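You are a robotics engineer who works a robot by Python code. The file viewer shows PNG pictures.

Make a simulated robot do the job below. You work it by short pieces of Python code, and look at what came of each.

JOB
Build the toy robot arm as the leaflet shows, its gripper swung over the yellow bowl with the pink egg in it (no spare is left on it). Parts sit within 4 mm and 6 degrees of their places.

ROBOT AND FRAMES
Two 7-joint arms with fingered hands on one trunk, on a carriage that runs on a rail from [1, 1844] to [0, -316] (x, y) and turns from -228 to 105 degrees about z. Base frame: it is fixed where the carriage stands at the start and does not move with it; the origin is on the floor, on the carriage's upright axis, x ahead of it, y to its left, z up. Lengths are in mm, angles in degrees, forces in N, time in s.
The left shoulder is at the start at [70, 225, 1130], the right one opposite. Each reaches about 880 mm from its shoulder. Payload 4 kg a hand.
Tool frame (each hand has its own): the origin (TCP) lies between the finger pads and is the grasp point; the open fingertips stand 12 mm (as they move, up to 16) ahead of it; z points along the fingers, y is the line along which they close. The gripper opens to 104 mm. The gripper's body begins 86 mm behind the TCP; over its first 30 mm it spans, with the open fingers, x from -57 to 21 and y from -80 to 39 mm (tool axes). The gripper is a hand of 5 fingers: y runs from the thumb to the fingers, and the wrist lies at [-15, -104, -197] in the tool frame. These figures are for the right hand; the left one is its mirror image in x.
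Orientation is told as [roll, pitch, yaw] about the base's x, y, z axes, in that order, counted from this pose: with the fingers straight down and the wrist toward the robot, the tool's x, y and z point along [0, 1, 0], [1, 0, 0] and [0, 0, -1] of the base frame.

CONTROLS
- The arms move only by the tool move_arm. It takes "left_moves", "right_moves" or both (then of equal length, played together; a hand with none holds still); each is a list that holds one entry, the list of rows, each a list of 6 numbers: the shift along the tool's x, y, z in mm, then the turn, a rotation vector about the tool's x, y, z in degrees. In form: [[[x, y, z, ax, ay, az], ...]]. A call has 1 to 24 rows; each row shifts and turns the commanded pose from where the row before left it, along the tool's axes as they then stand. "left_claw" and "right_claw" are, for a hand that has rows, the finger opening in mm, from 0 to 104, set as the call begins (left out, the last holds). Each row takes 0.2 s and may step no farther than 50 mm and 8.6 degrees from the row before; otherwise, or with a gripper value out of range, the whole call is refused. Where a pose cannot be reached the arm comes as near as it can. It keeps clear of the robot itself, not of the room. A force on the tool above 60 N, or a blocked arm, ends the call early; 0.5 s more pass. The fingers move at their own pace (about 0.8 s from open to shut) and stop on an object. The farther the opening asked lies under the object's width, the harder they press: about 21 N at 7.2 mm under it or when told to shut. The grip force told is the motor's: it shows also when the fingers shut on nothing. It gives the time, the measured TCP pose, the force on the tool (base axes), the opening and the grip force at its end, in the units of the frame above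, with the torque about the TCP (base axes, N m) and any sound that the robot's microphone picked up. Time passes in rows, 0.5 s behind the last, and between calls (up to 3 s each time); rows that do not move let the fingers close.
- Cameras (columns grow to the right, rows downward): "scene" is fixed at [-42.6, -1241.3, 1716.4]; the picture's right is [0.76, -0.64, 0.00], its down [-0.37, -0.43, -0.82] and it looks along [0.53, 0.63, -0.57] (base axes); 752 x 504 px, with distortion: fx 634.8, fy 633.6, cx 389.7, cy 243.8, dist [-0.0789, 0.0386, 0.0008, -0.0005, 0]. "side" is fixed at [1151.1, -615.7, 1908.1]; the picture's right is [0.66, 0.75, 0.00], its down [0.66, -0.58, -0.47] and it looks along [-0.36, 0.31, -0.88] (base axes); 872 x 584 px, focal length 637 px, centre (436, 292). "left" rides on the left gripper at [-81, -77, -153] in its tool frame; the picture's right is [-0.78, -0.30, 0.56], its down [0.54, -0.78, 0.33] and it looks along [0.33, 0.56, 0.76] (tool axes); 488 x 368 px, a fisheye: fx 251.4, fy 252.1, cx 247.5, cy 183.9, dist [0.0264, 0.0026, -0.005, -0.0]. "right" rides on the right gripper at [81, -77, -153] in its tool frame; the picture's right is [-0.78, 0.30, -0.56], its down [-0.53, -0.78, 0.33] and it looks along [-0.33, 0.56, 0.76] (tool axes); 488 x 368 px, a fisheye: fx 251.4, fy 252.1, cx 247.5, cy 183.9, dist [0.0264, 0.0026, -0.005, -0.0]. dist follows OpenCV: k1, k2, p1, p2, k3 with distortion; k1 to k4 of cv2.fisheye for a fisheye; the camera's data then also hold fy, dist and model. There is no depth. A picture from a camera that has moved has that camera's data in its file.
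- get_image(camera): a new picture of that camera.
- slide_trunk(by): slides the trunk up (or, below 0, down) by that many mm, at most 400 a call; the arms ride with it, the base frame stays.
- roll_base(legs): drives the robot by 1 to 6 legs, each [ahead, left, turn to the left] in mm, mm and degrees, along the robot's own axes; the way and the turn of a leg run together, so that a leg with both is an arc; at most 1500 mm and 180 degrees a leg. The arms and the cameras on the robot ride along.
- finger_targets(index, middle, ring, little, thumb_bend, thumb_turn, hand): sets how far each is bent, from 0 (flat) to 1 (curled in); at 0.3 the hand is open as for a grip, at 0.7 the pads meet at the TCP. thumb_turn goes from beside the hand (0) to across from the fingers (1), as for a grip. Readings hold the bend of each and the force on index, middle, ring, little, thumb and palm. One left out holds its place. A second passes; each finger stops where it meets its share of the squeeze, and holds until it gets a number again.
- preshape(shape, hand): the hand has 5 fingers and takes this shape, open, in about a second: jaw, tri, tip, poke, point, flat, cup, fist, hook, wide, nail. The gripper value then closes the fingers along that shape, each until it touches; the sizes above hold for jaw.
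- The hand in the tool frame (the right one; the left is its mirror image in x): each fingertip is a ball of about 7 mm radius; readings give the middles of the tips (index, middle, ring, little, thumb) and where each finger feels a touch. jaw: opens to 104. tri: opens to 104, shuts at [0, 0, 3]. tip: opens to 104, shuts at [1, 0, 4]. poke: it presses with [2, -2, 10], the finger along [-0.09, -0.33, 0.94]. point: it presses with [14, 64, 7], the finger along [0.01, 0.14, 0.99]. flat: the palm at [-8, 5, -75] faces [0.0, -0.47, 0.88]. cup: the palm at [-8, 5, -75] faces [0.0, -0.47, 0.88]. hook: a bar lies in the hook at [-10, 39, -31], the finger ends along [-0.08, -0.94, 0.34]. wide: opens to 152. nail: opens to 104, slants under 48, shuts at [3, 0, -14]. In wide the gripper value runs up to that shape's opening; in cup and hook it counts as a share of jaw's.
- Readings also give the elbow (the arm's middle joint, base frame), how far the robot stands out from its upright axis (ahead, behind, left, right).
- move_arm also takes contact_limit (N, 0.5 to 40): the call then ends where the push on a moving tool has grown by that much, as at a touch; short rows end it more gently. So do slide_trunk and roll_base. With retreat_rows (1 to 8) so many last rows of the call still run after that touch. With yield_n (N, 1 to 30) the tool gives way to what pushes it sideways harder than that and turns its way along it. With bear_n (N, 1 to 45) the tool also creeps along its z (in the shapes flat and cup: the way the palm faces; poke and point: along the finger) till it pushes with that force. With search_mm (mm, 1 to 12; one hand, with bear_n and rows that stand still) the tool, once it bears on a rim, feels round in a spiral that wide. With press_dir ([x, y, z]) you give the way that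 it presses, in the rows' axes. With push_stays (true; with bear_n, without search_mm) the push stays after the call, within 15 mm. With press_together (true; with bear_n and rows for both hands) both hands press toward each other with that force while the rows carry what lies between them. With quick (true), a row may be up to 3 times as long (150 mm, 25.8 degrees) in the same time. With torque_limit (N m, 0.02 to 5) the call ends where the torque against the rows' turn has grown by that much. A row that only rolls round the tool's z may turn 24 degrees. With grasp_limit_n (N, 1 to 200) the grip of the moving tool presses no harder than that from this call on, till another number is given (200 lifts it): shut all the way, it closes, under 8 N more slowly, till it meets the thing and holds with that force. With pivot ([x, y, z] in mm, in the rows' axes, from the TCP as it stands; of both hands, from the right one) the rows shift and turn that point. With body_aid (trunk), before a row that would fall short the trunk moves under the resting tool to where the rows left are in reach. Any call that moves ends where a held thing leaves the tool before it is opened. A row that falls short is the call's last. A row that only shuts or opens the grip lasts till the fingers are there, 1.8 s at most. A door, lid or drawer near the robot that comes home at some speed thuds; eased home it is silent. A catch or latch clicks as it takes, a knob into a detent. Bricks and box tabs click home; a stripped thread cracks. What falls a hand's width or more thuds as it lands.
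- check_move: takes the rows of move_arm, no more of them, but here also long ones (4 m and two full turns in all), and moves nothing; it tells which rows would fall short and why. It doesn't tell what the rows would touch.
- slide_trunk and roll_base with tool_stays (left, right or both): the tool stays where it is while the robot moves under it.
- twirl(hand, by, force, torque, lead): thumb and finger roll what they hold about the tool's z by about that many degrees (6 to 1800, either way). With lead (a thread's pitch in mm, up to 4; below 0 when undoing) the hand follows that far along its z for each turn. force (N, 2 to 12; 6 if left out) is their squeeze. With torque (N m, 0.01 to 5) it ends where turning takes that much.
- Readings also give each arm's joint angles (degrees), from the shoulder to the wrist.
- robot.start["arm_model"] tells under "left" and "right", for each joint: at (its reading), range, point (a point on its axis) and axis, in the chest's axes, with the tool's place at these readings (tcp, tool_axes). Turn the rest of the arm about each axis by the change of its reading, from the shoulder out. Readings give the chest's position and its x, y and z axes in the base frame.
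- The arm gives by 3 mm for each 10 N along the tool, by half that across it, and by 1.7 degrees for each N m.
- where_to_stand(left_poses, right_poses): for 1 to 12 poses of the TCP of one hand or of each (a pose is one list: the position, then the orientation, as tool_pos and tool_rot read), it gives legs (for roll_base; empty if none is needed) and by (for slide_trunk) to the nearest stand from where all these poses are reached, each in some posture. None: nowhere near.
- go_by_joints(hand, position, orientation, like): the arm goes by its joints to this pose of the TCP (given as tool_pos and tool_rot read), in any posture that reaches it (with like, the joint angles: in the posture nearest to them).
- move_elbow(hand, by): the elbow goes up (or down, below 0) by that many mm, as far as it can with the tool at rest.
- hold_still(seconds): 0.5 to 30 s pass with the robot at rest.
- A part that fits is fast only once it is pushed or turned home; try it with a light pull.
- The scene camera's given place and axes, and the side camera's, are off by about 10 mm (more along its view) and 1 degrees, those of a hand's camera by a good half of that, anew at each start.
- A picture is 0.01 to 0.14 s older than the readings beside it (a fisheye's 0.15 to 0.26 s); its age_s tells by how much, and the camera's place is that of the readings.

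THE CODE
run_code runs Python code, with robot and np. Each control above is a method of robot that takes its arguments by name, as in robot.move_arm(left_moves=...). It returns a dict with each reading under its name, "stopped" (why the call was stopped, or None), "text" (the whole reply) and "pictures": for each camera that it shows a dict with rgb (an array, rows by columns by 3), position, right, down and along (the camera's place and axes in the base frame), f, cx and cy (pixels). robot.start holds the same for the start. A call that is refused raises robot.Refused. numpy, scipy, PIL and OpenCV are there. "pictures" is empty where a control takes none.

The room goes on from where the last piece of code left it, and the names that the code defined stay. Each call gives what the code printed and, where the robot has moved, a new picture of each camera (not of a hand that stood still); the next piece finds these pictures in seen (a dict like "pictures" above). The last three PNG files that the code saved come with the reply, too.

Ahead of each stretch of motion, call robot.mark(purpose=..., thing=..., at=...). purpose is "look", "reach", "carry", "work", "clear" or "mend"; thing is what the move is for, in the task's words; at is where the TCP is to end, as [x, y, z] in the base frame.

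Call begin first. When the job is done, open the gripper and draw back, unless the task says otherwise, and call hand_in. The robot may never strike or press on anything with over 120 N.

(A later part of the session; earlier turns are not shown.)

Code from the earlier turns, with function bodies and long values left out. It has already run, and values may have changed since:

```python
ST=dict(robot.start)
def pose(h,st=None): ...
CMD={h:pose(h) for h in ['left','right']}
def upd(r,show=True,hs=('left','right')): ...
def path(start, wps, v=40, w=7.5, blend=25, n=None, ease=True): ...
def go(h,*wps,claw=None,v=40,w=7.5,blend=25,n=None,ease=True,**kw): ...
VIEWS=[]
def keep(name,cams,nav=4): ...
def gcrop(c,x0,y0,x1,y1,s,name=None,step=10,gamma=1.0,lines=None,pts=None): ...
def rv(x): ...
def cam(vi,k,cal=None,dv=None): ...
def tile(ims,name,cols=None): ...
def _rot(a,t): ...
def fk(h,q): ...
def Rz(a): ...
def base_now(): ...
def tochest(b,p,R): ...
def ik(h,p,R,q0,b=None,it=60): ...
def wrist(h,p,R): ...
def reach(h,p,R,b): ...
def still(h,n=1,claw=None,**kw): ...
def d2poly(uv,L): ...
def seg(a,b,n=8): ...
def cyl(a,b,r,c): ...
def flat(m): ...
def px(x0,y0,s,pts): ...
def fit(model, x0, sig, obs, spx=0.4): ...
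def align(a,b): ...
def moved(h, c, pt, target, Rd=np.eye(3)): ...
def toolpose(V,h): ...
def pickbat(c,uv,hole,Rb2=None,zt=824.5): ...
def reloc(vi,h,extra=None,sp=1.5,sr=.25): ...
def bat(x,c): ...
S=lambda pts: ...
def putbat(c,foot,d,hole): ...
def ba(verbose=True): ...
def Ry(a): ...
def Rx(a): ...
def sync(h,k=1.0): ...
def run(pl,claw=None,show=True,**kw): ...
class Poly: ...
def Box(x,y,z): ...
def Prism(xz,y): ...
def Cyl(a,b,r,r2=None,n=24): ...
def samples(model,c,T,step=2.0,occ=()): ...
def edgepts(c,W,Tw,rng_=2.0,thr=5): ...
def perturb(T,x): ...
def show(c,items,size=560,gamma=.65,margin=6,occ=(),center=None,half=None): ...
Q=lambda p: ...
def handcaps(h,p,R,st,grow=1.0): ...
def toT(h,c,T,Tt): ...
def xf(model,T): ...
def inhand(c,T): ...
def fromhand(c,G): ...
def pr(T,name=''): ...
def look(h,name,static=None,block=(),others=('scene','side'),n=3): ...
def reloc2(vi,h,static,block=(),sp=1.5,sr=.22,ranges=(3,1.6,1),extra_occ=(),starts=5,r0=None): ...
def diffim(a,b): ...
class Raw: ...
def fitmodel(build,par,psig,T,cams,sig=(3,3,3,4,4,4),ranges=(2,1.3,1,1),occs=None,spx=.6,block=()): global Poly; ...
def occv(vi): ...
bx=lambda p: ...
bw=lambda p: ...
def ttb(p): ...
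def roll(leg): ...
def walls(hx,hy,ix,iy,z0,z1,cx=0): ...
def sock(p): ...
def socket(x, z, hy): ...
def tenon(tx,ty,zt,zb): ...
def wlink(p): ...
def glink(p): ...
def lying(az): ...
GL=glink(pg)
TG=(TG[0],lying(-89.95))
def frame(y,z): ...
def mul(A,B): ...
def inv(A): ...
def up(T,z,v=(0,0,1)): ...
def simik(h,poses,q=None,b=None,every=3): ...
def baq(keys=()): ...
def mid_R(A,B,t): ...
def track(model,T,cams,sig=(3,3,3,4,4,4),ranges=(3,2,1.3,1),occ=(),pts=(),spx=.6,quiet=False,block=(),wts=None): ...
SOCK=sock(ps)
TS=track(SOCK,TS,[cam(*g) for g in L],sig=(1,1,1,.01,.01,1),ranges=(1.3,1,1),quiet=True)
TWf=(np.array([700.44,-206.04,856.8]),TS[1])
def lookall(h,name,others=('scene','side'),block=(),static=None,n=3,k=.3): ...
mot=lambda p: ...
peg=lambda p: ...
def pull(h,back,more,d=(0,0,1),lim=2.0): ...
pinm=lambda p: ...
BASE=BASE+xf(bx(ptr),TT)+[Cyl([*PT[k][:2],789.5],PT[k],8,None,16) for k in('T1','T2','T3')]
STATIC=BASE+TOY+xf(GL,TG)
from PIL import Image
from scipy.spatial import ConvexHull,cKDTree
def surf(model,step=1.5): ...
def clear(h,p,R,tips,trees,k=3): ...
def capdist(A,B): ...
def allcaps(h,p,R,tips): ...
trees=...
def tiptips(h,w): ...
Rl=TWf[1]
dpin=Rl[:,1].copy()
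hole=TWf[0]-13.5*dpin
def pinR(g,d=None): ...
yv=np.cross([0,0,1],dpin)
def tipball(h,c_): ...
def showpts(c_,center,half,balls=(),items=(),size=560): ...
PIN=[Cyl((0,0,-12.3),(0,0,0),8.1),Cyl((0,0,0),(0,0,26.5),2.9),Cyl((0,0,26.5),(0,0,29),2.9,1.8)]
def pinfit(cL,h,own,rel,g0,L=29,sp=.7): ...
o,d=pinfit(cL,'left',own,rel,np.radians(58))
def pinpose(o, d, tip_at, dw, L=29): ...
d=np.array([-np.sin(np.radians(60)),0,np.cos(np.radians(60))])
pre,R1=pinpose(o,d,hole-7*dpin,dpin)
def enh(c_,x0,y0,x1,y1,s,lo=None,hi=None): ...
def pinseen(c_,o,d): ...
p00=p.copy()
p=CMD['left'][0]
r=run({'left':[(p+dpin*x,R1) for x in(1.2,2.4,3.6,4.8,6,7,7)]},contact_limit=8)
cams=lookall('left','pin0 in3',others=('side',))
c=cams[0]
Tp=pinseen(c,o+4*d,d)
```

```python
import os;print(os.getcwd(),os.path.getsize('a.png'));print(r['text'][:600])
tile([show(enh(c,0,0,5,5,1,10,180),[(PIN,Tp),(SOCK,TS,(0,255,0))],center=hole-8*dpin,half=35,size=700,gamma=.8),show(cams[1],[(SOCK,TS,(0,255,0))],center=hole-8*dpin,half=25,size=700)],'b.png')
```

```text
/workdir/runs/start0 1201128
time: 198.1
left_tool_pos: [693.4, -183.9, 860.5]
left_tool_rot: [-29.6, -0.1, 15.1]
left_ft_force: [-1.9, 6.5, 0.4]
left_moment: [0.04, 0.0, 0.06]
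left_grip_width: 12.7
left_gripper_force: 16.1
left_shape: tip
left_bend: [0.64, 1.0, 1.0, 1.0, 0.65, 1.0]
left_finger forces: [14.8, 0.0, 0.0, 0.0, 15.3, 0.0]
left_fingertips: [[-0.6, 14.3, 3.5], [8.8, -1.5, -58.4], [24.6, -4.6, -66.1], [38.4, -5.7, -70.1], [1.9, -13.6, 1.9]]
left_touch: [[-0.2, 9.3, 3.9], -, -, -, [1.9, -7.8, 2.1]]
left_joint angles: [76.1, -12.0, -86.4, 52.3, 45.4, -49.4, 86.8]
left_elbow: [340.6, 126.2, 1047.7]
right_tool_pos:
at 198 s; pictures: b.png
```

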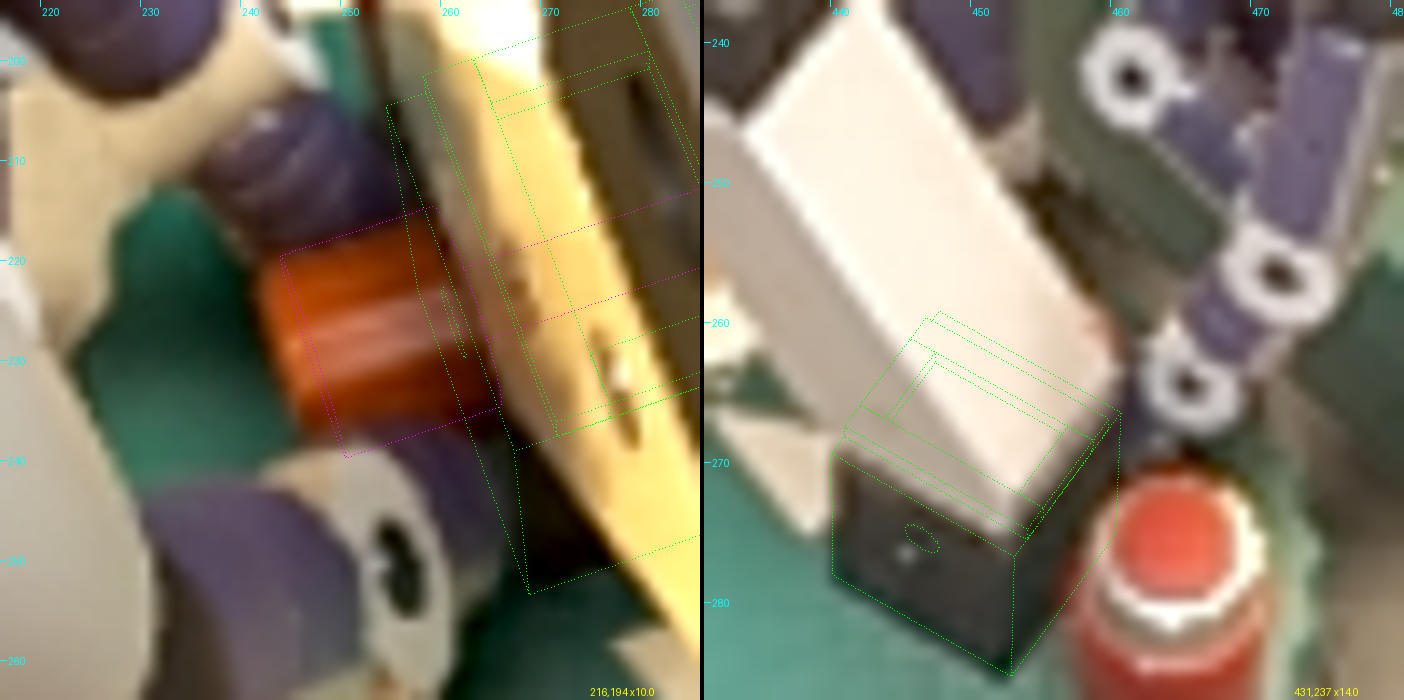

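```python
print(ST.get('heard'))
ok=pull('left',4.5,3,d=-dpin);print(ok,ST['left_mean force'],ST['left_fingertips'])
cams=lookall('left','pin0 pull',others=('side',));c=cams[0]
Tp=pinseen(c,o+4*d,d);print('tip-hole',Rl.T@(Tp[0]+29*Tp[1][:,2]-hole))
tile([show(enh(c,0,0,5,5,1,10,180),[(PIN,Tp),(SOCK,TS,(0,255,0))],center=hole-8*dpin,half=35,size=700,gamma=.8),show(cams[1],[(SOCK,TS,(0,255,0))],center=hole-8*dpin,half=25,size=700)],'b.png')
```

```text
snap
t 199.0 left [690.6, -181.4, 861.0] [-29.8, -0.1, 14.8] F [1.0, 0.1, 0.2] M [-0.01, 0.01, 0.02] w 11.0 gf 16.5 ff [15.1, 0.0, 0.0, 0.1, 14.2, 0.0]
pull force -0.5
False [1.91, -0.04, 0.46] [[-0.4, 13.7, 3.9], [8.7, -2.5, -59.7], [24.6, -4.6, -66.1], [38.4, -5.7, -70.1], [-1.5, -12.6, 2.4]]
reloc2 [-0.19 -1.15 -0.98  0.14 -0.17 -0.04] n 1101 scores [317, 313, 264, 261, 252]
seen-cmd [0.63 0.28 0.54]
tip-hole [ 1.05 26.87 -0.25]
at 199 s; pictures: scene, side, b.png
```

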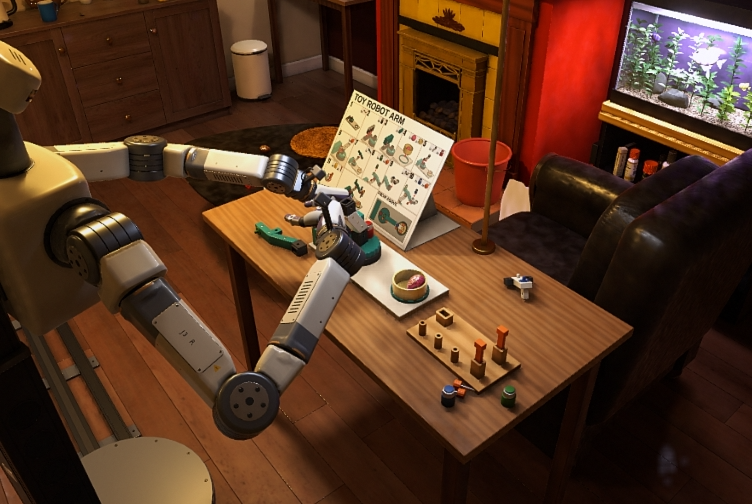

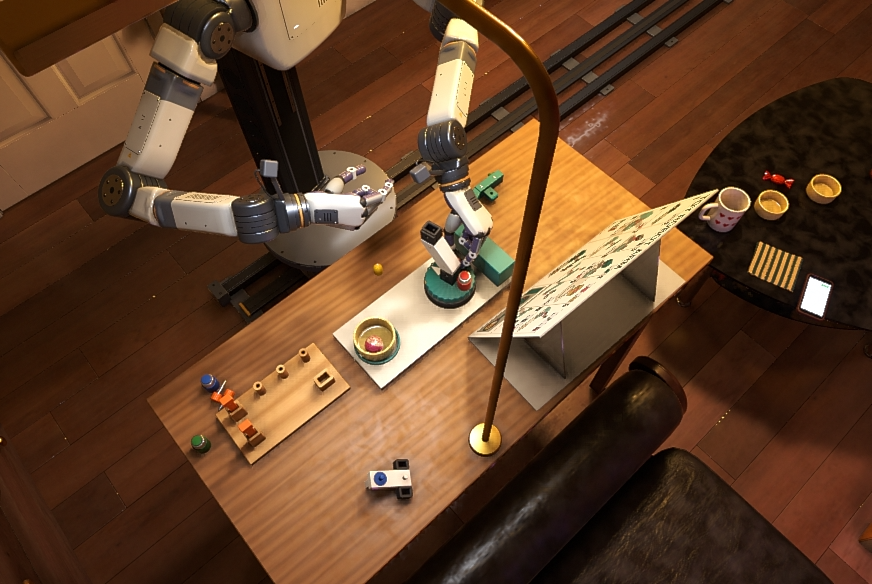

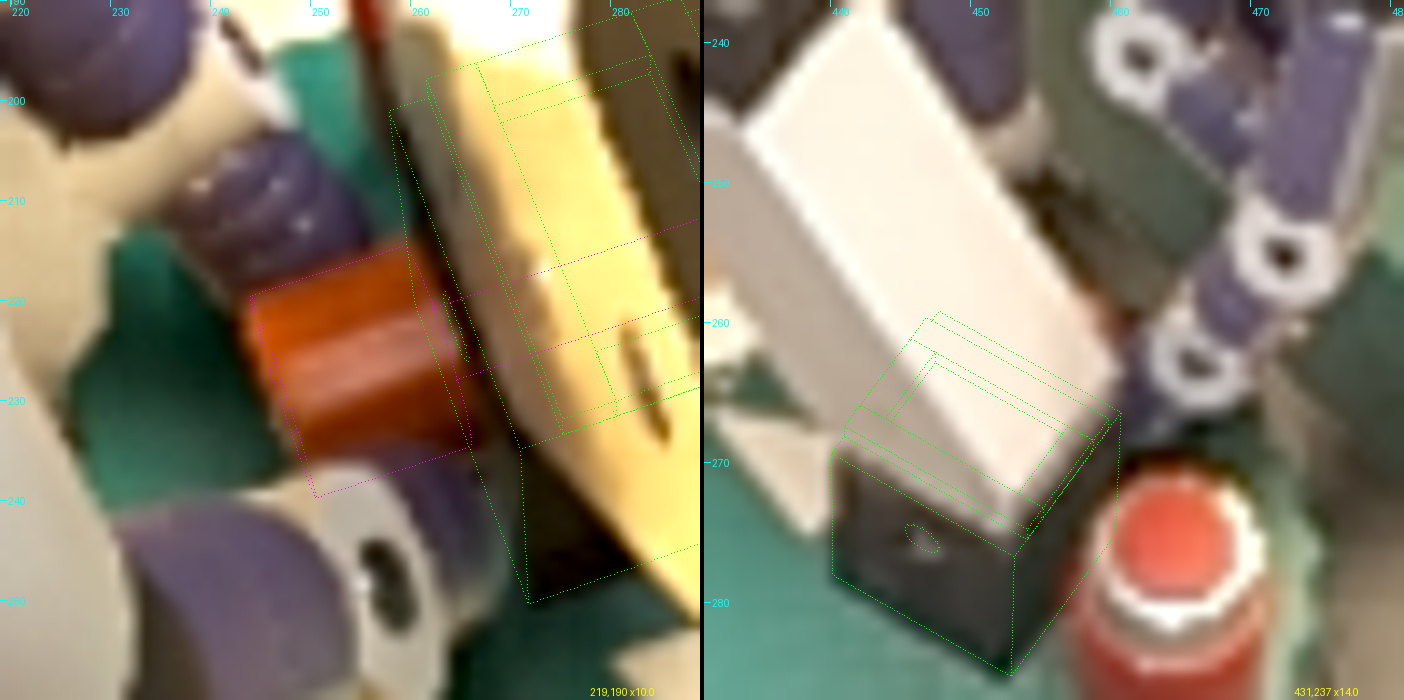

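```python
cv=cam(len(VIEWS)-6,'left');print(VIEWS[len(VIEWS)-6].get('name') if isinstance(VIEWS[0],dict) else None)
cv2_=[ (i,VIEWS[i].get('name')) for i in range(len(VIEWS))] if isinstance(VIEWS[0],dict) else None
print(cv2_)
import glob;print(sorted(glob.glob('*.png'))[:100])
```

```text
pin0 pre2
[(0, 'start'), (1, 'leaflet'), (2, 'rolled'), (3, 'B1 above'), (4, 'H1 above'), (5, 'B2 above'), (6, 'H2 above'), (7, 'H2 above again'), (8, 'H2 in'), (9, 'B3 above'), (10, 'H3 above'), (11, 'H3 in'), (12, 'B4 above'), (13, 'H4 above'), (14, 'H4 near'), (15, 'H4 in'), (16, 'cover above'), (17, 'cover over'), (18, 'cover on'), (19, 'cover on 2'), (20, 'cover on 3'), (21, 'cover on 4'), (22, 'cover done'), (23, 'bowl above'), (24, 'right high'), (25, 'bowl gripped'), (26, 'bowl over ring'), (27, 'egg above'), (28, 'egg over bowl'), (29, 'egg in'), (30, 'egg in 2'), (31, 'white above'), (32, 'white over'), (33, 'white in'), (34, 'red above'), (35, 'red over'), (36, 'red on'), (37, 'pin0 above'), (38, 'pin0 down'), (39, 'handover0'), (40, 'handover1'), (41, 'handover2'), (42, 'handover3'), (43, 'pin0 pre'), (44, 'pin0 pre2'), (45, 'pin0 in'), (46, 'pin0 in2'), (47, 'pin0 regrip'), (48, 'pin0 in3'), (49, 'pin0 pull')]
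['a.png', 'b.png', 'c.png', 'now_right.png', 'now_scene.png', 'now_side.png']
at 199 s; pictures: none, as the robot has not moved
```

```python
c1=cam(43,'left')
gcrop(c1,20,20,335,190,5,'b.png',step=50)
c2=cam(1,[k for k in ('left','right') if k in VIEWS[1]][0]) if any(k in VIEWS[1] for k in('left','right')) else None
print(VIEWS[1].keys())
if c2: Image.fromarray(np.asarray(c2['rgb']).astype(np.uint8)).resize((488*3,368*3),Image.LANCZOS).save('c.png')
```

```text
dict_keys(['left', 'scene', 'side', 'st', 'cmd', 'name', '_tpleft'])
at 199 s; pictures: b.png, c.png
```

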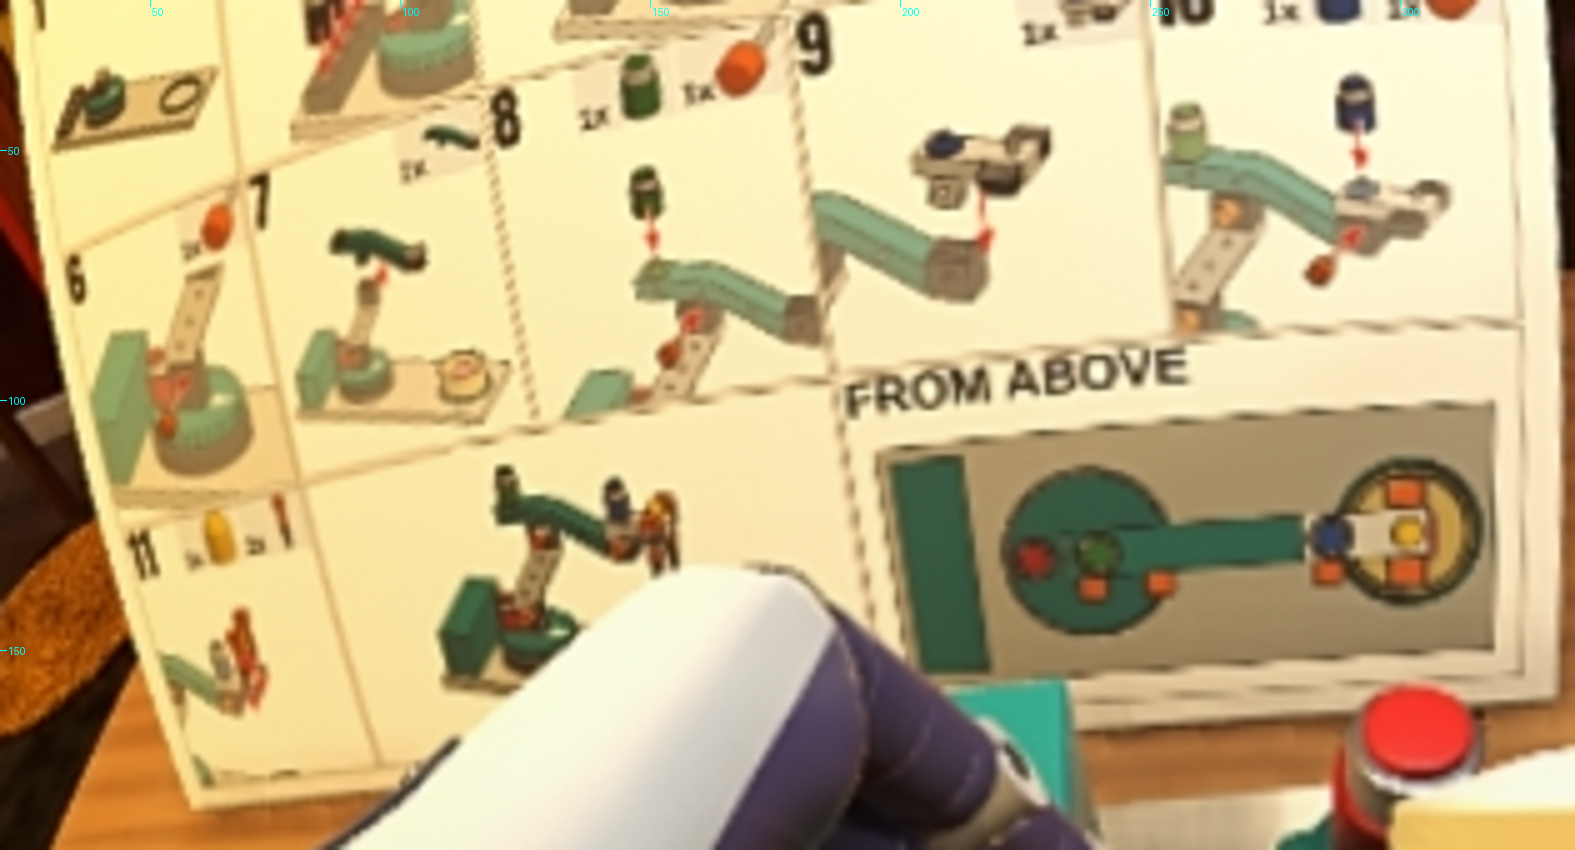

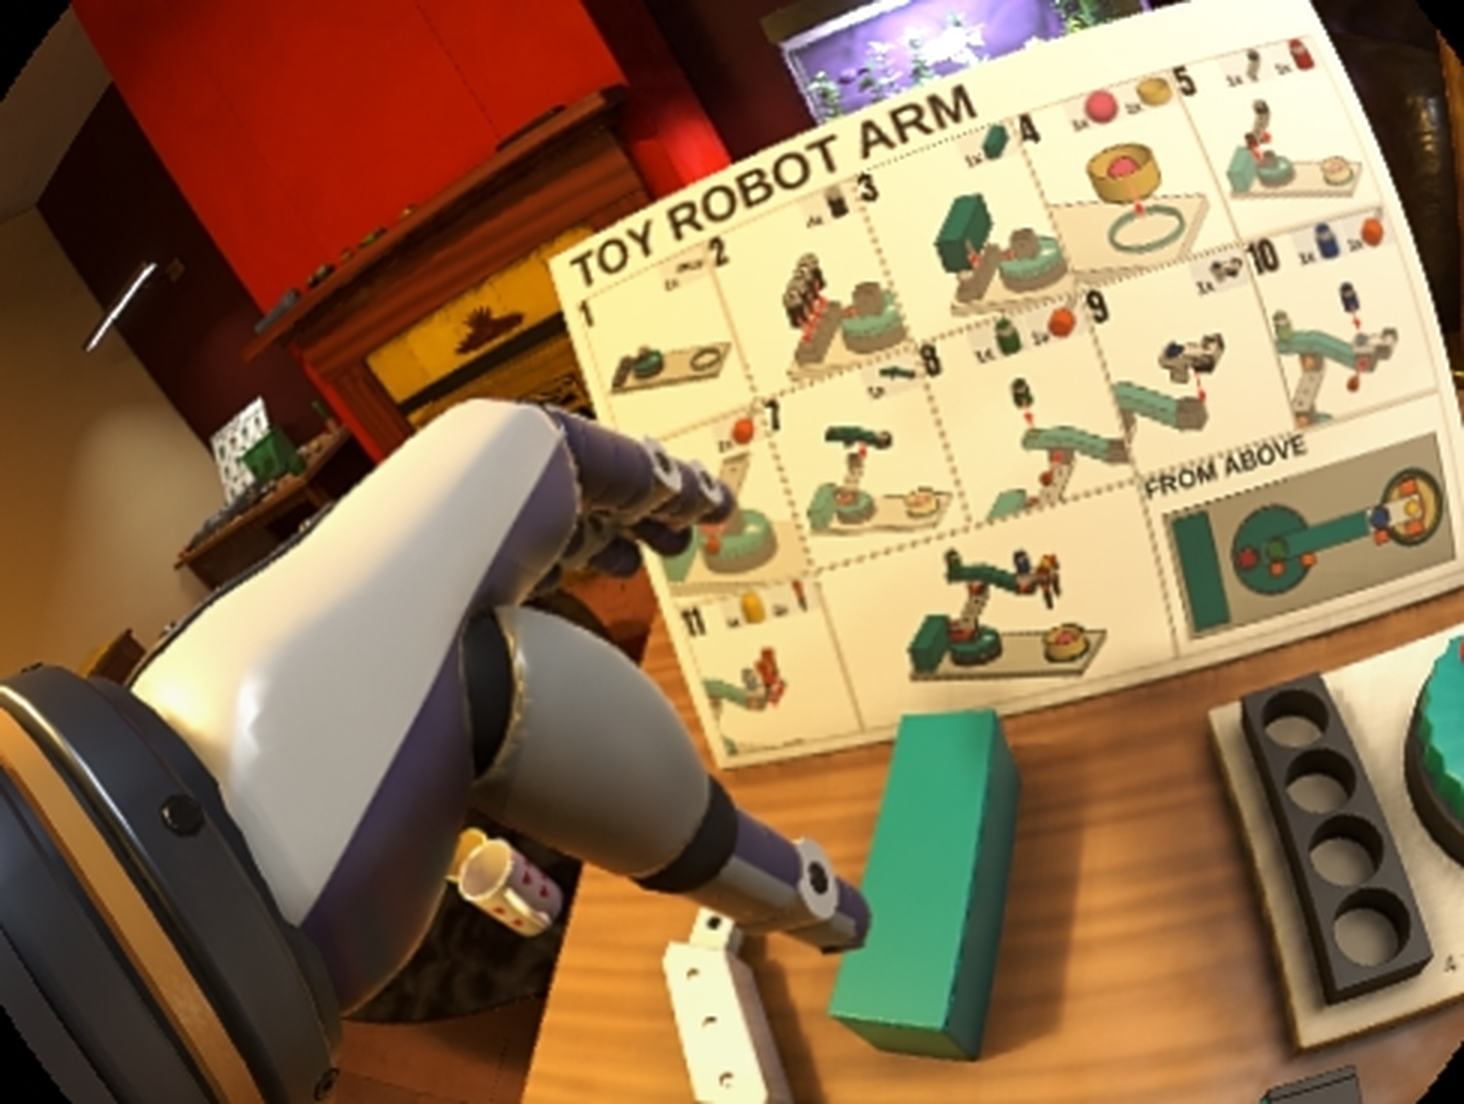

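```python
p=CMD['left'][0]+yv*0.7
r=run({'left':[(p+dpin*x,R1) for x in(2.5,5,7,9,10.5,12,13,13)]},contact_limit=14)
print(r['stopped'],r.get('heard'),(CMD['left'][0]-p00)@Rl,r.get('left_touch'),ST['left_fingertips'])
cams=lookall('left','pin0 in4',others=('side',));c=cams[0]
Tp=pinseen(c,o+4*d,d);print('tip-hole',Rl.T@(Tp[0]+29*Tp[1][:,2]-hole))
tile([show(enh(c,0,0,5,5,1,10,180),[(PIN,Tp),(SOCK,TS,(0,255,0))],center=hole-8*dpin,half=35,size=700,gamma=.8),show(cams[1],[(SOCK,TS,(0,255,0))],center=hole-8*dpin,half=25,size=700)],'b.png')
```

```text
STOPPED: stopped in row 8 (left hand): the force on the tool changed by as much as was asked; the commanded pose now lies on the row's line, as far along as the tool got
t 201.2 left [695.0, -183.2, 859.9] [-29.2, 0.1, 15.2] F [-3.5, 4.9, 1.3] M [0.02, 0.04, -0.01] w 11.3 gf 16.3 ff [14.0, 0.0, 0.1, 0.1, 16.2, 0.1]
stopped in row 8 (left hand): the force on the tool changed by as much as was asked; the commanded pose now lies on the row's line, as far along as the tool got None [-0.7 26.   0. ] [[0.2, 9.4, 4.3], None, None, None, [0.6, -9.1, 3.4]] [[-1.5, 12.7, 3.7], [8.7, -2.5, -59.7], [24.6, -4.6, -66.1], [38.4, -5.7, -70.1], [2.1, -13.4, 3.4]]
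reloc2 [ 0.03 -0.41 -0.87 -0.03  0.05 -0.02] n 1102 scores [290, 288, 284, 268, 253]
seen-cmd [3.63 1.   0.17]
tip-hole [-2.98 29.4  -0.96]
at 201 s; pictures: scene, left, side, b.png
```

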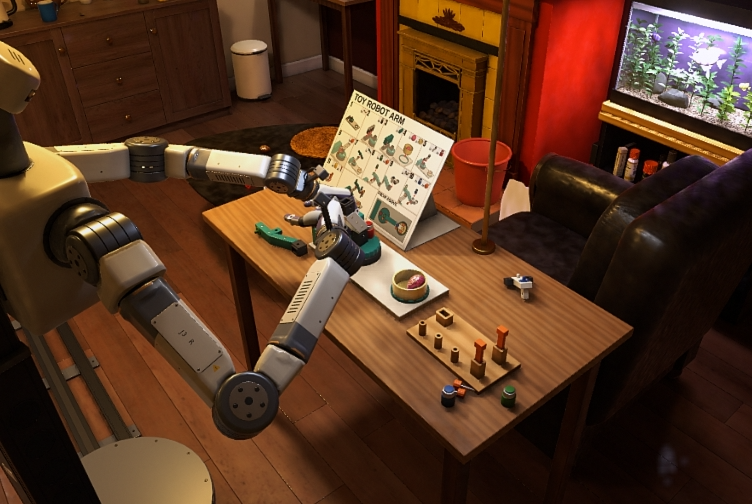

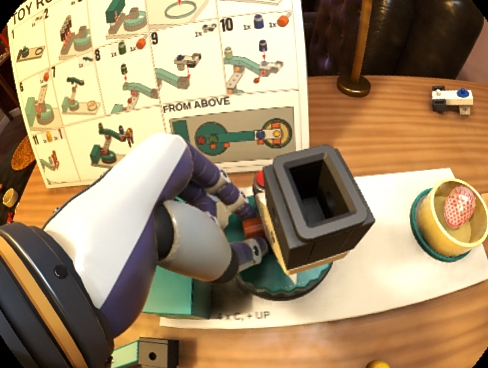

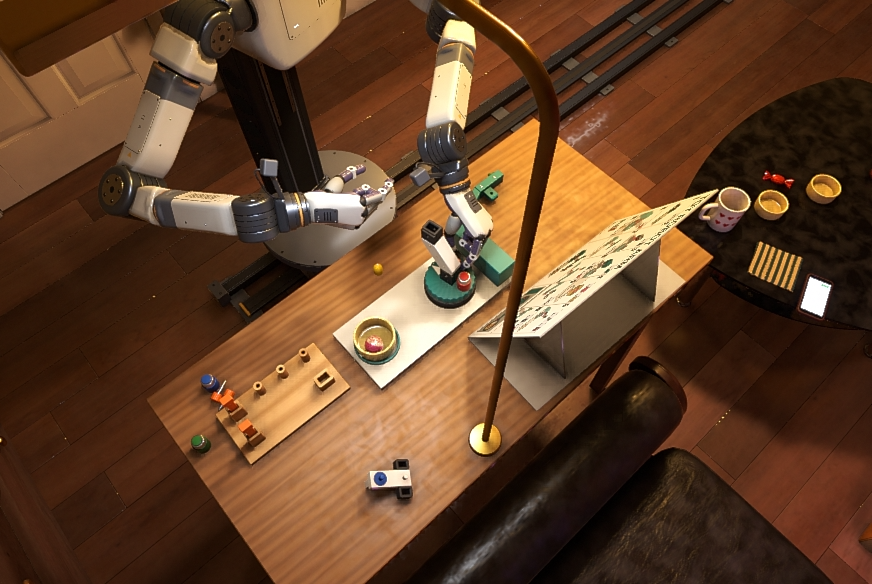

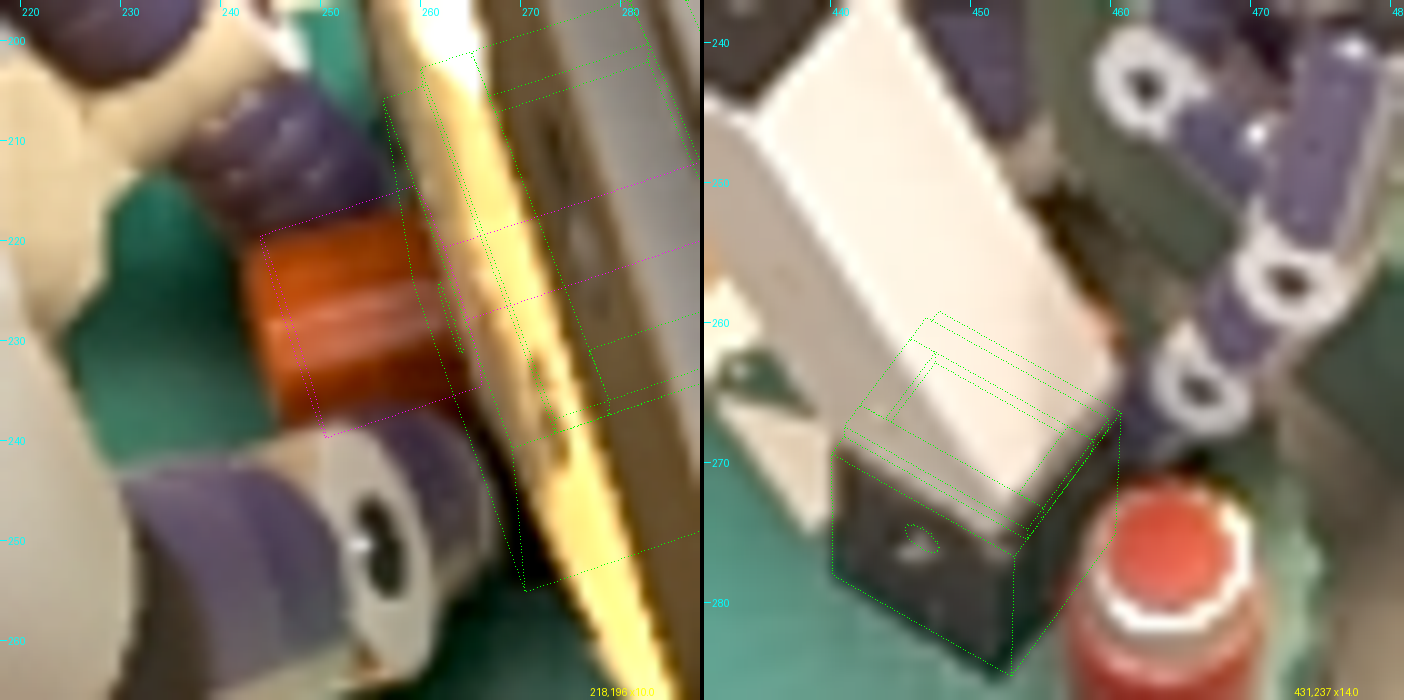

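```python
def tritips(h,w):
    t=np.array([[8.2,w/2+7,4],[-8,w/2+7,3.7],[-25.3,-6.4,-55],[-36,-8.6,-61],[0,-w/2-7.5,2.6]],float)
    if h=='left': t[:,0]*=-1
    return t
sl=np.radians(26.6);tn=np.array([np.sin(sl),0,np.cos(sl)])
RGg=frame(-tn,np.array([0,-1.,0]))
xg=47;GG=(np.array([xg,1.5,24.15-(xg-21)*.5015])-RGg@np.array([0,0,3.5]),RGg)
Tpick=mul(TG,GG);pr(Tpick)
TGf=mul(TWf,(np.array([40,0,100.]),np.eye(3)));Tplace=mul(TGf,GG);pr(Tplace)
print(clear('right',*Tpick,tritips('right',40),trees,2))
print(clear('right',*Tplace,tritips('right',17),trees,2),clear('right',*Tplace,tritips('right',32),trees,2))
gtree={'g':cKDTree(surf(xf(GL,TG)))}
print(clear('right',*Tpick,tritips('right',40),gtree,4))
pl=CMD['left'][0]
wl=[(pl-dpin*10+[0,0,25],R1),(pl-dpin*60+[0,0,85],R1),((570,110,1020),R1)]
PL=[CMD['left']]*2+path(CMD['left'],wl[:1],v=11)+path(wl[0],wl[1:],v=42)
Ta=up(Tpick,32)
wr=[((545,-110,950),mid_R(CMD['right'][1],Tpick[1],.75)),up(Tpick,62)]
PR=[CMD['right']]*5+path(CMD['right'],wr,v=38);PR+=path(PR[-1],[Ta],v=12)
print(len(PL),len(PR));simik('right',PR);simik('left',PL)
for i in range(len(PR)):
    a=PL[min(i,len(PL)-1)];b=PR[i]
    print(a[0].round(),b[0].round(),capdist(allcaps('left',*a,tiptips('left',24)),allcaps('right',*b,tritips('right',40)))[0],clear('left',*a,tiptips('left',24),trees,1)['toy'],clear('right',*b,tritips('right',40),trees,1)['toy'])
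Pc=path(Tpick,[up(Tpick,100),((560,-130,1010),mid_R(Tpick[1],Tplace[1],.6)),up(Tplace,45),Tplace])
q=simik('right',PR+[Tpick]+Pc,every=3)
```

```text
[581.83 -33.33 796.97] [180.     0.   116.65]
 [ 617.63 -233.18  967.91] [-90.   -26.6   14.86]
{'toy': [(128.6, 'wrist'), (132.7, 'palm3')], 'base': [(26.6, 'litP'), (26.9, 'palm3')], 'tt': [(108.2, 'palm3'), (109.1, 'litP')]}
{'toy': [(2.2, 'idxM'), (3.5, 'idxD')], 'base': [(118.1, 'palm3'), (124.1, 'midP')], 'tt': [(93.3, 'midP'), (94.3, 'midM')]} {'toy': [(-0.3, 'idxM'), (0.7, 'idxD')], 'base': [(118.1, 'palm3'), (120.0, 'midP')], 'tt': [(89.0, 'midP'), (90.0, 'midM')]}
{'g': [(7.7, 'idxD'), (9.1, 'idxM'), (10.9, 'midD'), (10.9, 'thD')]}
16 21
[ 525. -232. 1002.] [ -4.  54.  14. 113. 116. -52.  28.] e 0 elbow [ 200. -567.  927.] wrist [ 479. -449. 1031.]
[ 525. -232. 1002.] [ -2.  50.  15. 113. 112. -55.  29.] e 0 elbow [ 201. -555.  912.] wrist [ 479. -449. 1031.]
[ 529. -207.  991.] [  4.  56.   7. 116. 103. -54.  33.] e 0 elbow [ 228. -566.  939.] wrist [ 484. -415. 1059.]
[ 537. -159.  971.] [ 28.  60. -18. 120.  81. -59.  45.] e 0 elbow [ 293. -558.  979.] wrist [ 486. -333. 1102.]
[ 546. -111.  948.] [ 49.  49. -40. 121.  59. -76.  51.] e 0 elbow [ 366. -497.  987.] wrist [ 479. -230. 1126.]
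[577. -43. 870.] [ 58.  34. -61. 108.  40. -81.  51.] e 0 elbow [ 413. -409.  982.] wrist [ 493. -110. 1066.]
[582. -33. 843.] [ 59.  33. -66. 105.  37. -79.  52.] e 0 elbow [ 417. -399.  982.] wrist [ 495.  -94. 1040.]
[582. -33. 829.] [ 59.  33. -68. 104.  37. -77.  53.] e 0 elbow [ 415. -400.  979.] wrist [ 495.  -94. 1026.]
[ 692. -184.  860.] [ 76. -12. -86.  53.  45. -49.  87.] e 0 elbow [ 342.  129. 1045.] wrist [ 562. -103. 1023.]
[ 691. -179.  873.] [ 77. -10. -86.  55.  46. -50.  87.] e 0 elbow [ 344.  137. 1052.] wrist [ 561.  -98. 1036.]
[ 686. -160.  903.] [ 79.  -6. -84.  61.  48. -54.  87.] e 0 elbow [ 345.  163. 1066.] wrist [ 556.  -79. 1066.]
[652. -73. 962.] [ 83.  10. -80.  81.  52. -61.  86.] e 0 elbow [ 326.  258. 1086.] wrist [ 523.    8. 1125.]
[607.  29. 994.] [ 83.  28. -76.  97.  58. -63.  82.] e 0 elbow [ 273.  350. 1096.] wrist [ 477.  110. 1157.]
[ 570.  110. 1020.] [ 84.  42. -73. 104.  66. -64.  75.] e 0 elbow [ 216.  406. 1106.] wrist [ 440.  191. 1183.]
[ 692. -184.  860.] [ 525. -232. 1002.] (31.7, 'cam', 'idxM') [(-0.6, 'idxD')] [(71.5, 'midP')]
[ 692. -184.  860.] [ 525. -232. 1002.] (31.7, 'cam', 'idxM') [(-0.6, 'idxD')] [(71.5, 'midP')]
[ 692. -182.  865.] [ 525. -232. 1002.] (34.0, 'cam', 'idxM') [(1.4, 'idxD')] [(71.5, 'midP')]
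[ 691. -179.  873.] [ 525. -232. 1002.] (38.6, 'cam', 'idxM') [(4.9, 'idxD')] [(71.5, 'midP')]
[ 690. -176.  881.] [ 525. -232. 1002.] (43.9, 'cam', 'idxM') [(8.0, 'idxD')] [(71.5, 'midP')]
[ 689. -175.  885.] [ 527. -223.  998.] (39.4, 'cam', 'idxP') [(9.3, 'idxD')] [(67.1, 'midP')]
[ 686. -160.  903.] [ 529. -207.  991.] (47.8, 'cam', 'idxP') [(25.2, 'thD')] [(60.1, 'midP')]
[ 679. -136.  932.] [ 532. -191.  984.] (68.3, 'wrist', 'idxM') [(50.3, 'thD')] [(56.0, 'midP')]
[ 668. -107.  951.] [ 534. -175.  978.] (66.0, 'th1', 'idxM') [(81.7, 'thD')] [(56.4, 'midP')]
[652. -73. 962.] [ 537. -159.  971.] (69.8, 'th1', 'idxM') [(118.3, 'thD')] [(51.5, 'palm3')]
[637. -39. 973.] [ 540. -144.  964.] (75.3, 'th2', 'idxM') [(155.0, 'thD')] [(49.7, 'palm3')]
[622.  -5. 983.] [ 542. -128.  958.] (86.0, 'thD', 'idxM') [(192.0, 'idxD')] [(54.5, 'palm3')]
[607.  29. 994.] [ 546. -111.  948.] (99.5, 'thD', 'idxP') [(228.9, 'idxD')] [(63.6, 'palm3')]
[ 591.   63. 1005.] [555. -89. 926.] (116.3, 'thD', 'idxP') [(266.2, 'idxD')] [(73.0, 'palm3')]
[ 576.   96. 1016.] [566. -66. 898.] (132.3, 'th1', 'cam') [(303.9, 'idxD')] [(93.3, 'palm3')]
[ 570.  110. 1020.] [577. -43. 870.] (104.3, 'th2', 'cam') [(319.1, 'idxD')] [(120.0, 'palm3')]
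[ 570.  110. 1020.] [582. -33. 859.] (92.0, 'th2', 'cam') [(319.1, 'idxD')] [(129.4, 'wrist')]
[ 570.  110. 1020.] [582. -33. 853.] (93.1, 'th2', 'cam') [(319.1, 'idxD')] [(128.8, 'wrist')]
[ 570.  110. 1020.] [582. -33. 843.] (95.6, 'th2', 'cam') [(319.1, 'idxD')] [(128.4, 'wrist')]
[ 570.  110. 1020.] [582. -33. 833.] (98.7, 'thD', 'cam') [(319.1, 'idxD')] [(128.4, 'wrist')]
[ 570.  110. 1020.] [582. -33. 829.] (99.7, 'thD', 'cam') [(319.1, 'idxD')] [(128.4, 'wrist')]
[ 525. -232. 1002.] [ -4.  54.  14. 113. 116. -52.  28.] e 0 elbow [ 200. -567.  927.] wrist [ 479. -449. 1031.]
[ 525. -232. 1002.] [ -2.  50.  15. 113. 112. -55.  29.] e 0 elbow [ 201. -555.  912.] wrist [ 479. -449. 1031.]
[ 529. -207.  991.] [  4.  56.   7. 116. 103. -54.  33.] e 0 elbow [ 228. -566.  939.] wrist [ 484. -415. 1059.]
[ 537. -159.  971.] [ 28.  60. -18. 120.  81. -59.  45.] e 0 elbow [ 293. -558.  979.] wrist [ 486. -333. 1102.]
[ 546. -111.  948.] [ 49.  49. -40. 121.  59. -76.  51.] e 0 elbow [ 366. -497.  987.] wrist [ 479. -230. 1126.]
[577. -43. 870.] [ 58.  34. -61. 108.  40. -81.  51.] e 0 elbow [ 413. -409.  982.] wrist [ 493. -110. 1066.]
[582. -33. 843.] [ 59.  33. -66. 105.  37. -79.  52.] e 0 elbow [ 417. -399.  982.] wrist [ 495.  -94. 1040.]
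[582. -33. 797.] [ 56.  33. -69. 102.  33. -73.  53.] e 0 elbow [ 408. -401.  966.] wrist [495. -94. 994.]
[581. -35. 893.] [ 67.  34. -67. 107.  44. -82.  54.] e 0 elbow [ 432. -402. 1019.] wrist [ 495.  -96. 1091.]
[575. -65. 934.] [ 69.  41. -62. 106.  63. -81.  63.] e 0 elbow [ 423. -441. 1041.] wrist [ 526. -152. 1135.]
[567. -97. 971.] [ 69.  49. -57. 105.  80. -79.  72.] e 0 elbow [ 404. -482. 1053.] wrist [ 549. -216. 1160.]
[ 562. -129. 1007.] [ 67.  56. -52. 104.  95. -76.  80.] e 0 elbow [ 377. -520. 1059.] wrist [ 561. -282. 1170.]
[ 587. -178. 1011.] [ 59.  62. -46.  96. 109. -73.  82.] e 0 elbow [ 347. -548. 1050.] wrist [ 591. -361. 1140.]
[ 615. -228. 1010.] [ 48.  64. -36.  88. 120. -73.  86.] e 0 elbow [ 323. -562. 1033.] wrist [ 609. -433. 1100.]
[ 618. -233.  968.] [ 41.  63. -33.  86. 119. -71.  82.] e 0 elbow [ 316. -558. 1011.] wrist [ 610. -439. 1055.]
at 201 s; pictures: none, as the robot has not moved
```

```python
for xg,tl in((50,0),(54,0),(50,15),(54,10),(54,15),(50,-15)):
    Rt=RGg@Ry(tl) if np.array(Ry(tl)).shape==(3,3) else None
    GG=(np.array([xg,2.5,24.15-(xg-21)*.5015])-Rt@np.array([0,0,3.5]),Rt)
    Tpick=mul(TG,GG);Tplace=mul(TGf,GG)
    print(xg,tl,Rt[:,2].round(2),clear('right',*Tpick,tritips('right',38),trees,1)['base'],clear('right',*Tpick,tritips('right',38),gtree,2),clear('right',*Tplace,tritips('right',17),trees,2)['toy'],clear('right',*Tplace,tritips('right',30),trees,2)['toy'])
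```

```text
50 0 [ 0. -1.  0.] [(23.4, 'litP')] {'g': [(9.8, 'midD'), (9.8, 'thD')]} [(5.3, 'idxM'), (6.5, 'idxD')] [(3.2, 'idxM'), (4.2, 'idxD')]
54 0 [ 0. -1.  0.] [(19.0, 'litP')] {'g': [(9.8, 'midD'), (9.8, 'thD')]} [(9.2, 'idxM'), (10.5, 'idxD')] [(7.1, 'idxM'), (8.1, 'idxD')]
50 15 [-0.23 -0.97  0.12] [(1.7, 'palm3')] {'g': [(9.4, 'litP'), (9.8, 'midD')]} [(8.8, 'idxM'), (9.8, 'idxD')] [(6.8, 'idxM'), (7.8, 'idxD')]
54 10 [-0.16 -0.98  0.08] [(5.7, 'palm3')] {'g': [(9.7, 'thD'), (9.8, 'midD')]} [(11.6, 'idxM'), (12.6, 'idxD')] [(9.5, 'idxM'), (10.5, 'idxD')]
54 15 [-0.23 -0.97  0.12] [(-1.9, 'palm3')] {'g': [(9.7, 'thD'), (9.8, 'midD')]} [(12.8, 'idxM'), (13.8, 'idxD')] [(10.7, 'idxM'), (11.7, 'idxD')]
50 -15 [ 0.23 -0.97 -0.12] [(37.4, 'litP')] {'g': [(8.1, 'idxM'), (8.7, 'idxD')]} [(0.9, 'idxM'), (4.0, 'idxD')] [(-0.9, 'idxM'), (1.2, 'idxD')]
at 201 s; pictures: none, as the robot has not moved
```

```python
xg=52;GG=(np.array([xg,2.0,24.15-(xg-21)*.5015])-RGg@np.array([0,0,3.5]),RGg)
Tpick=mul(TG,GG);Ta=up(Tpick,30)
robot.mark(purpose='clear',thing='orange pin',at=[570,125,1020])
wl=[(pl-dpin*8+[0,0,25],R1),(pl-dpin*60+[0,0,85],R1),((570,125,1020),R1)]
PL=[CMD['left']]*2+path(CMD['left'],wl[:1],v=11)+path(wl[0],wl[1:],v=42)
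r=run({'left':PL[:8]},{'left':25},show=False)
upd(robot.preshape(shape='tri',hand='right'),False)
robot.mark(purpose='reach',thing='green link',at=[float(x) for x in Tpick[0].round()])
wr=[((545,-110,950),mid_R(CMD['right'][1],Tpick[1],.75)),up(Tpick,60)]
PR=path(CMD['right'],wr,v=38);PR+=path(PR[-1],[Ta],v=12)
r=run({'left':PL[8:],'right':PR},{'right':40})
cams=lookall('right','green above',others=('scene','side','left'),static=BASE+xf(SOCK,TS));c=cams[0]
occ=handcaps('right',c['tp'],c['tR'],ST,2)
TG2=track(GL,TG,[c,cams[3]],sig=(2,2,2,2,2,2),occ=occ);pr(TG2);pr(TG)
tile([show(c,[(GL,TG2)],size=750),show(cams[3],[(GL,TG2)],size=750)],'a.png')
```

```text
t 209.4 left [573.8, 120.4, 1024.1] [-29.2, 0.0, 15.2] F [0.1, -0.1, 0.6] M [-0.01, 0.01, -0.01] w 23.6 gf 0.1 ff [0.0, 0.1, 0.0, 0.0, 0.0, 0.0]
t 209.4 right [586.3, -39.0, 830.8] [0.0, 0.0, 26.4] F [-0.1, 0.3, -0.2] M [0.01, -0.01, -0.02] w 40.2 gf 0.1 ff [0.0, 0.0, 0.0, 0.0, 0.0, 0.0]
reloc2 [-0.25  0.28 -0.54 -0.01 -0.01  0.02] n 1 scores [0, 0, 0, 0, 0]
reloc2 [ 0.23  0.28 -1.34  0.06 -0.08 -0.08] n 330 scores [84, 84, 84, 84, 83]
seen-cmd [ 1.77 -0.64  2.12]
track [-0.26 -0.57  0.75  0.35  1.02  0.29] +- [0.11 0.08 0.25 0.29 0.22 0.13] n/med [(350, 0.26), (216, 0.45)]
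 [592.64  13.11 792.72] [ 88.98   0.35 -89.66]
 [592.9   13.68 791.97] [ 90.     0.   -89.95]
at 209 s; pictures: scene, right, left, side, a.png
```

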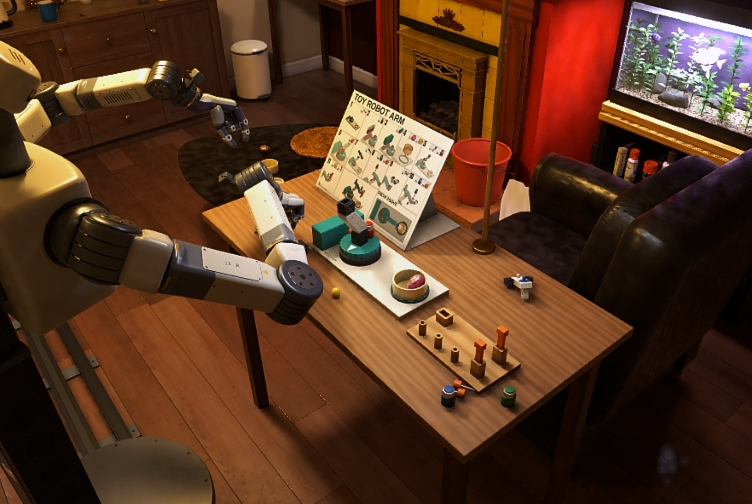

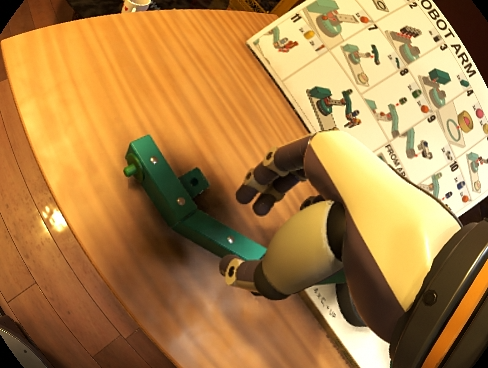

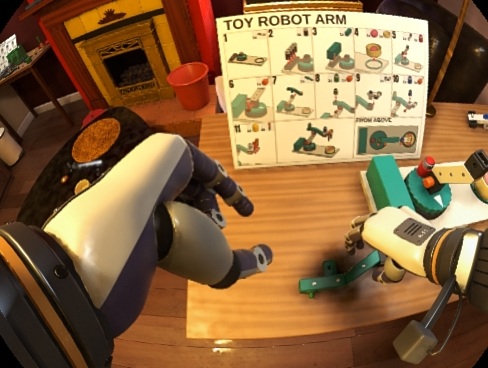

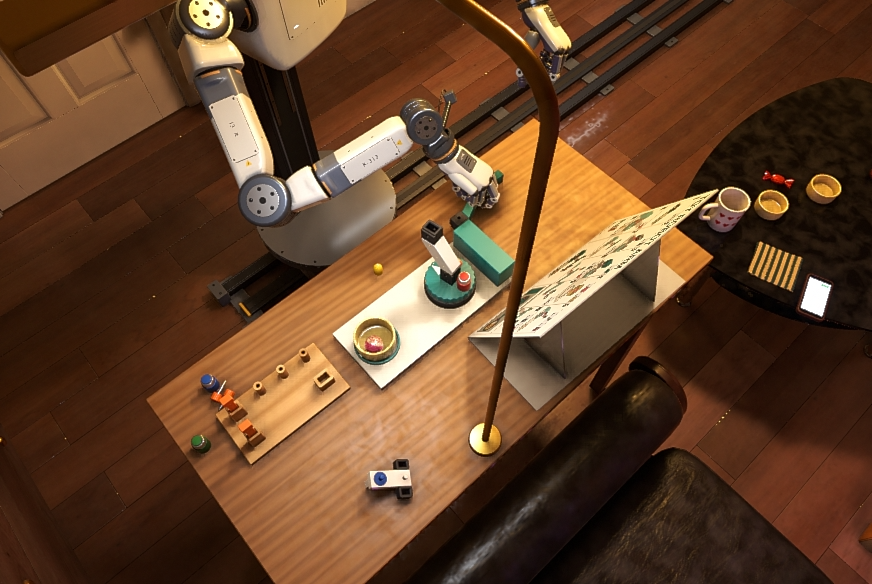

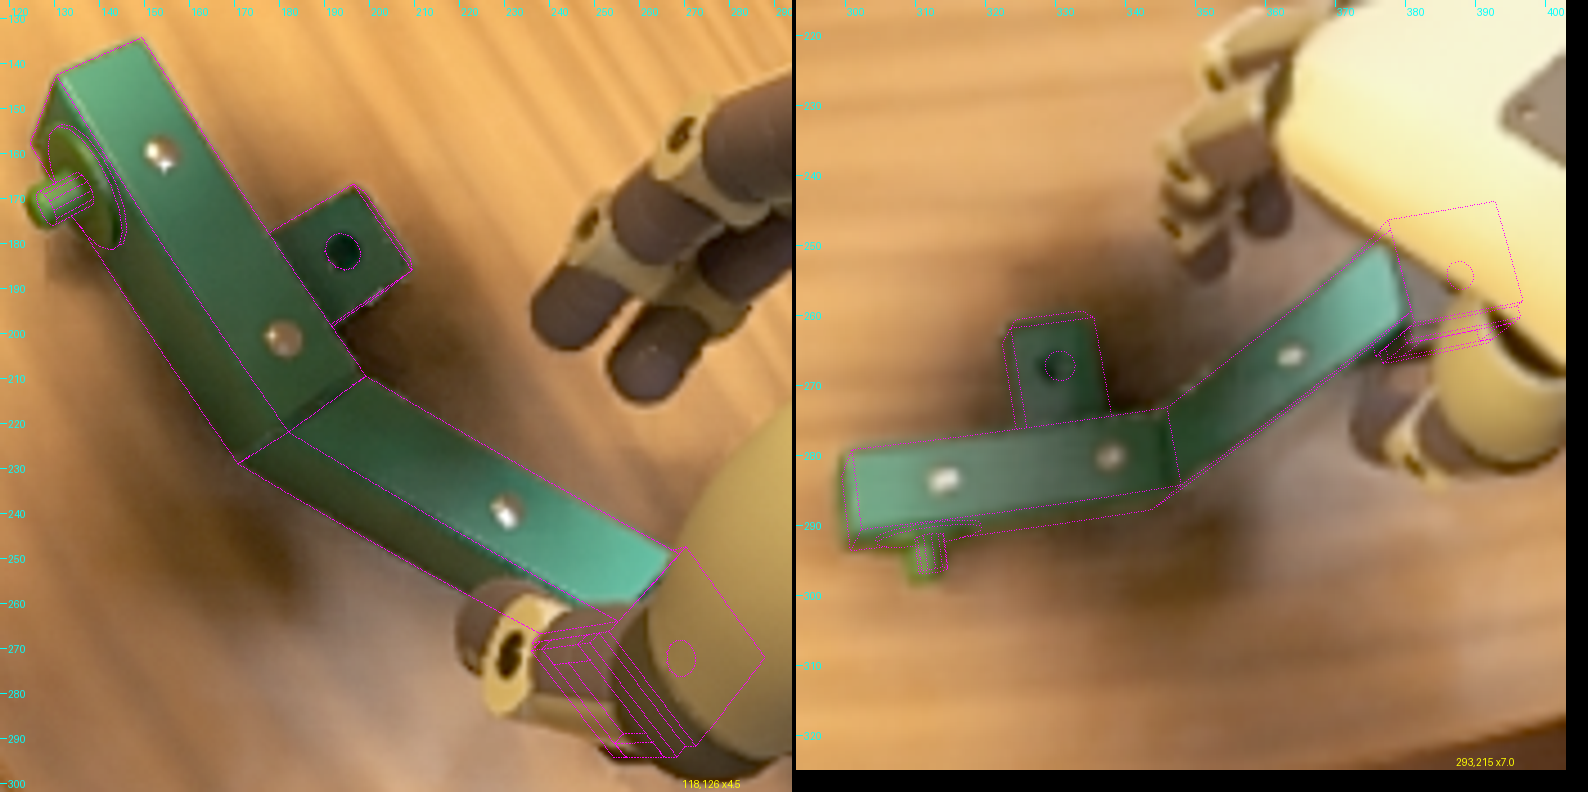

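```python
print(CMD['left'][0],cams[3]['tp'],pose('left')[0])
Tt=mul(TG2,GG);p=Tt[0]-0.5*(c['tp']-CMD['right'][0]);print(p)
r=go('right',(p,Tpick[1]),v=12,contact_limit=5)
r=still('right',3,claw=0,grasp_limit_n=24)
print(ST['right_fingertips'],r.get('right_touch'))
V=keep('green gripped',['right','left','side']);vi=len(VIEWS)-1;c=cam(vi,'right')
occ=handcaps('right',c['tp'],c['tR'],ST,2)
TG3=track(GL,TG2,[c],sig=(2,2,1,2,2,2),occ=occ);pr(TG3);Gin=inhand(c,TG3);print(inv(Gin),GG)
tile([show(c,[(GL,TG3)],size=750)],'a.png')
```

```text
[ 570.  125. 1020.] [ 574.32  120.2  1023.74] [ 573.8  120.4 1024.1]
[583.55 -38.65 796.99]
t 211.2 right [584.7, -41.2, 799.8] [0.0, 0.0, 26.4] F [0.0, 0.0, 0.4] M [-0.01, -0.01, -0.01] w 40.2 gf 0.1 ff [0.0, 0.0, 0.1, 0.0, 0.0, 0.0]
t 213.2 right [584.7, -41.3, 799.5] [0.0, 0.0, 26.4] F [-0.2, -0.1, 0.1] M [0.01, -0.02, 0.0] w 13.7 gf 21.4 ff [9.5, 8.7, 0.1, 0.0, 18.3, 0.0]
[[9.2, 12.8, 3.5], [-10.2, 13.1, 3.8], [-24.9, -7.1, -60.7], [-35.7, -8.7, -66.8], [0.3, -15.1, 1.6]] [[8.7, 8.3, 3.4], [-10.3, 7.6, 3.9], None, None, [0.3, -10.9, 2.1]]
track [ 0.07 -0.42  1.23 -1.13  1.03 -2.06] +- [0.16 0.1  0.25 0.31 0.19 0.19] n/med [(347, 0.23)]
 [592.71  12.69 793.94] [ 87.97  -0.79 -91.72]
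(array([54.01,  3.95,  6.55]), array([[-0.88, -0.47, -0.01],
       [-0.  ,  0.04, -1.  ],
       [ 0.47, -0.88, -0.03]])) (array([52. ,  5.5,  8.6]), array([[-0.89, -0.45,  0.  ],
       [ 0.  ,  0.  , -1.  ],
       [ 0.45, -0.89,  0.  ]]))
at 213 s; pictures: scene, right, side, a.png
```

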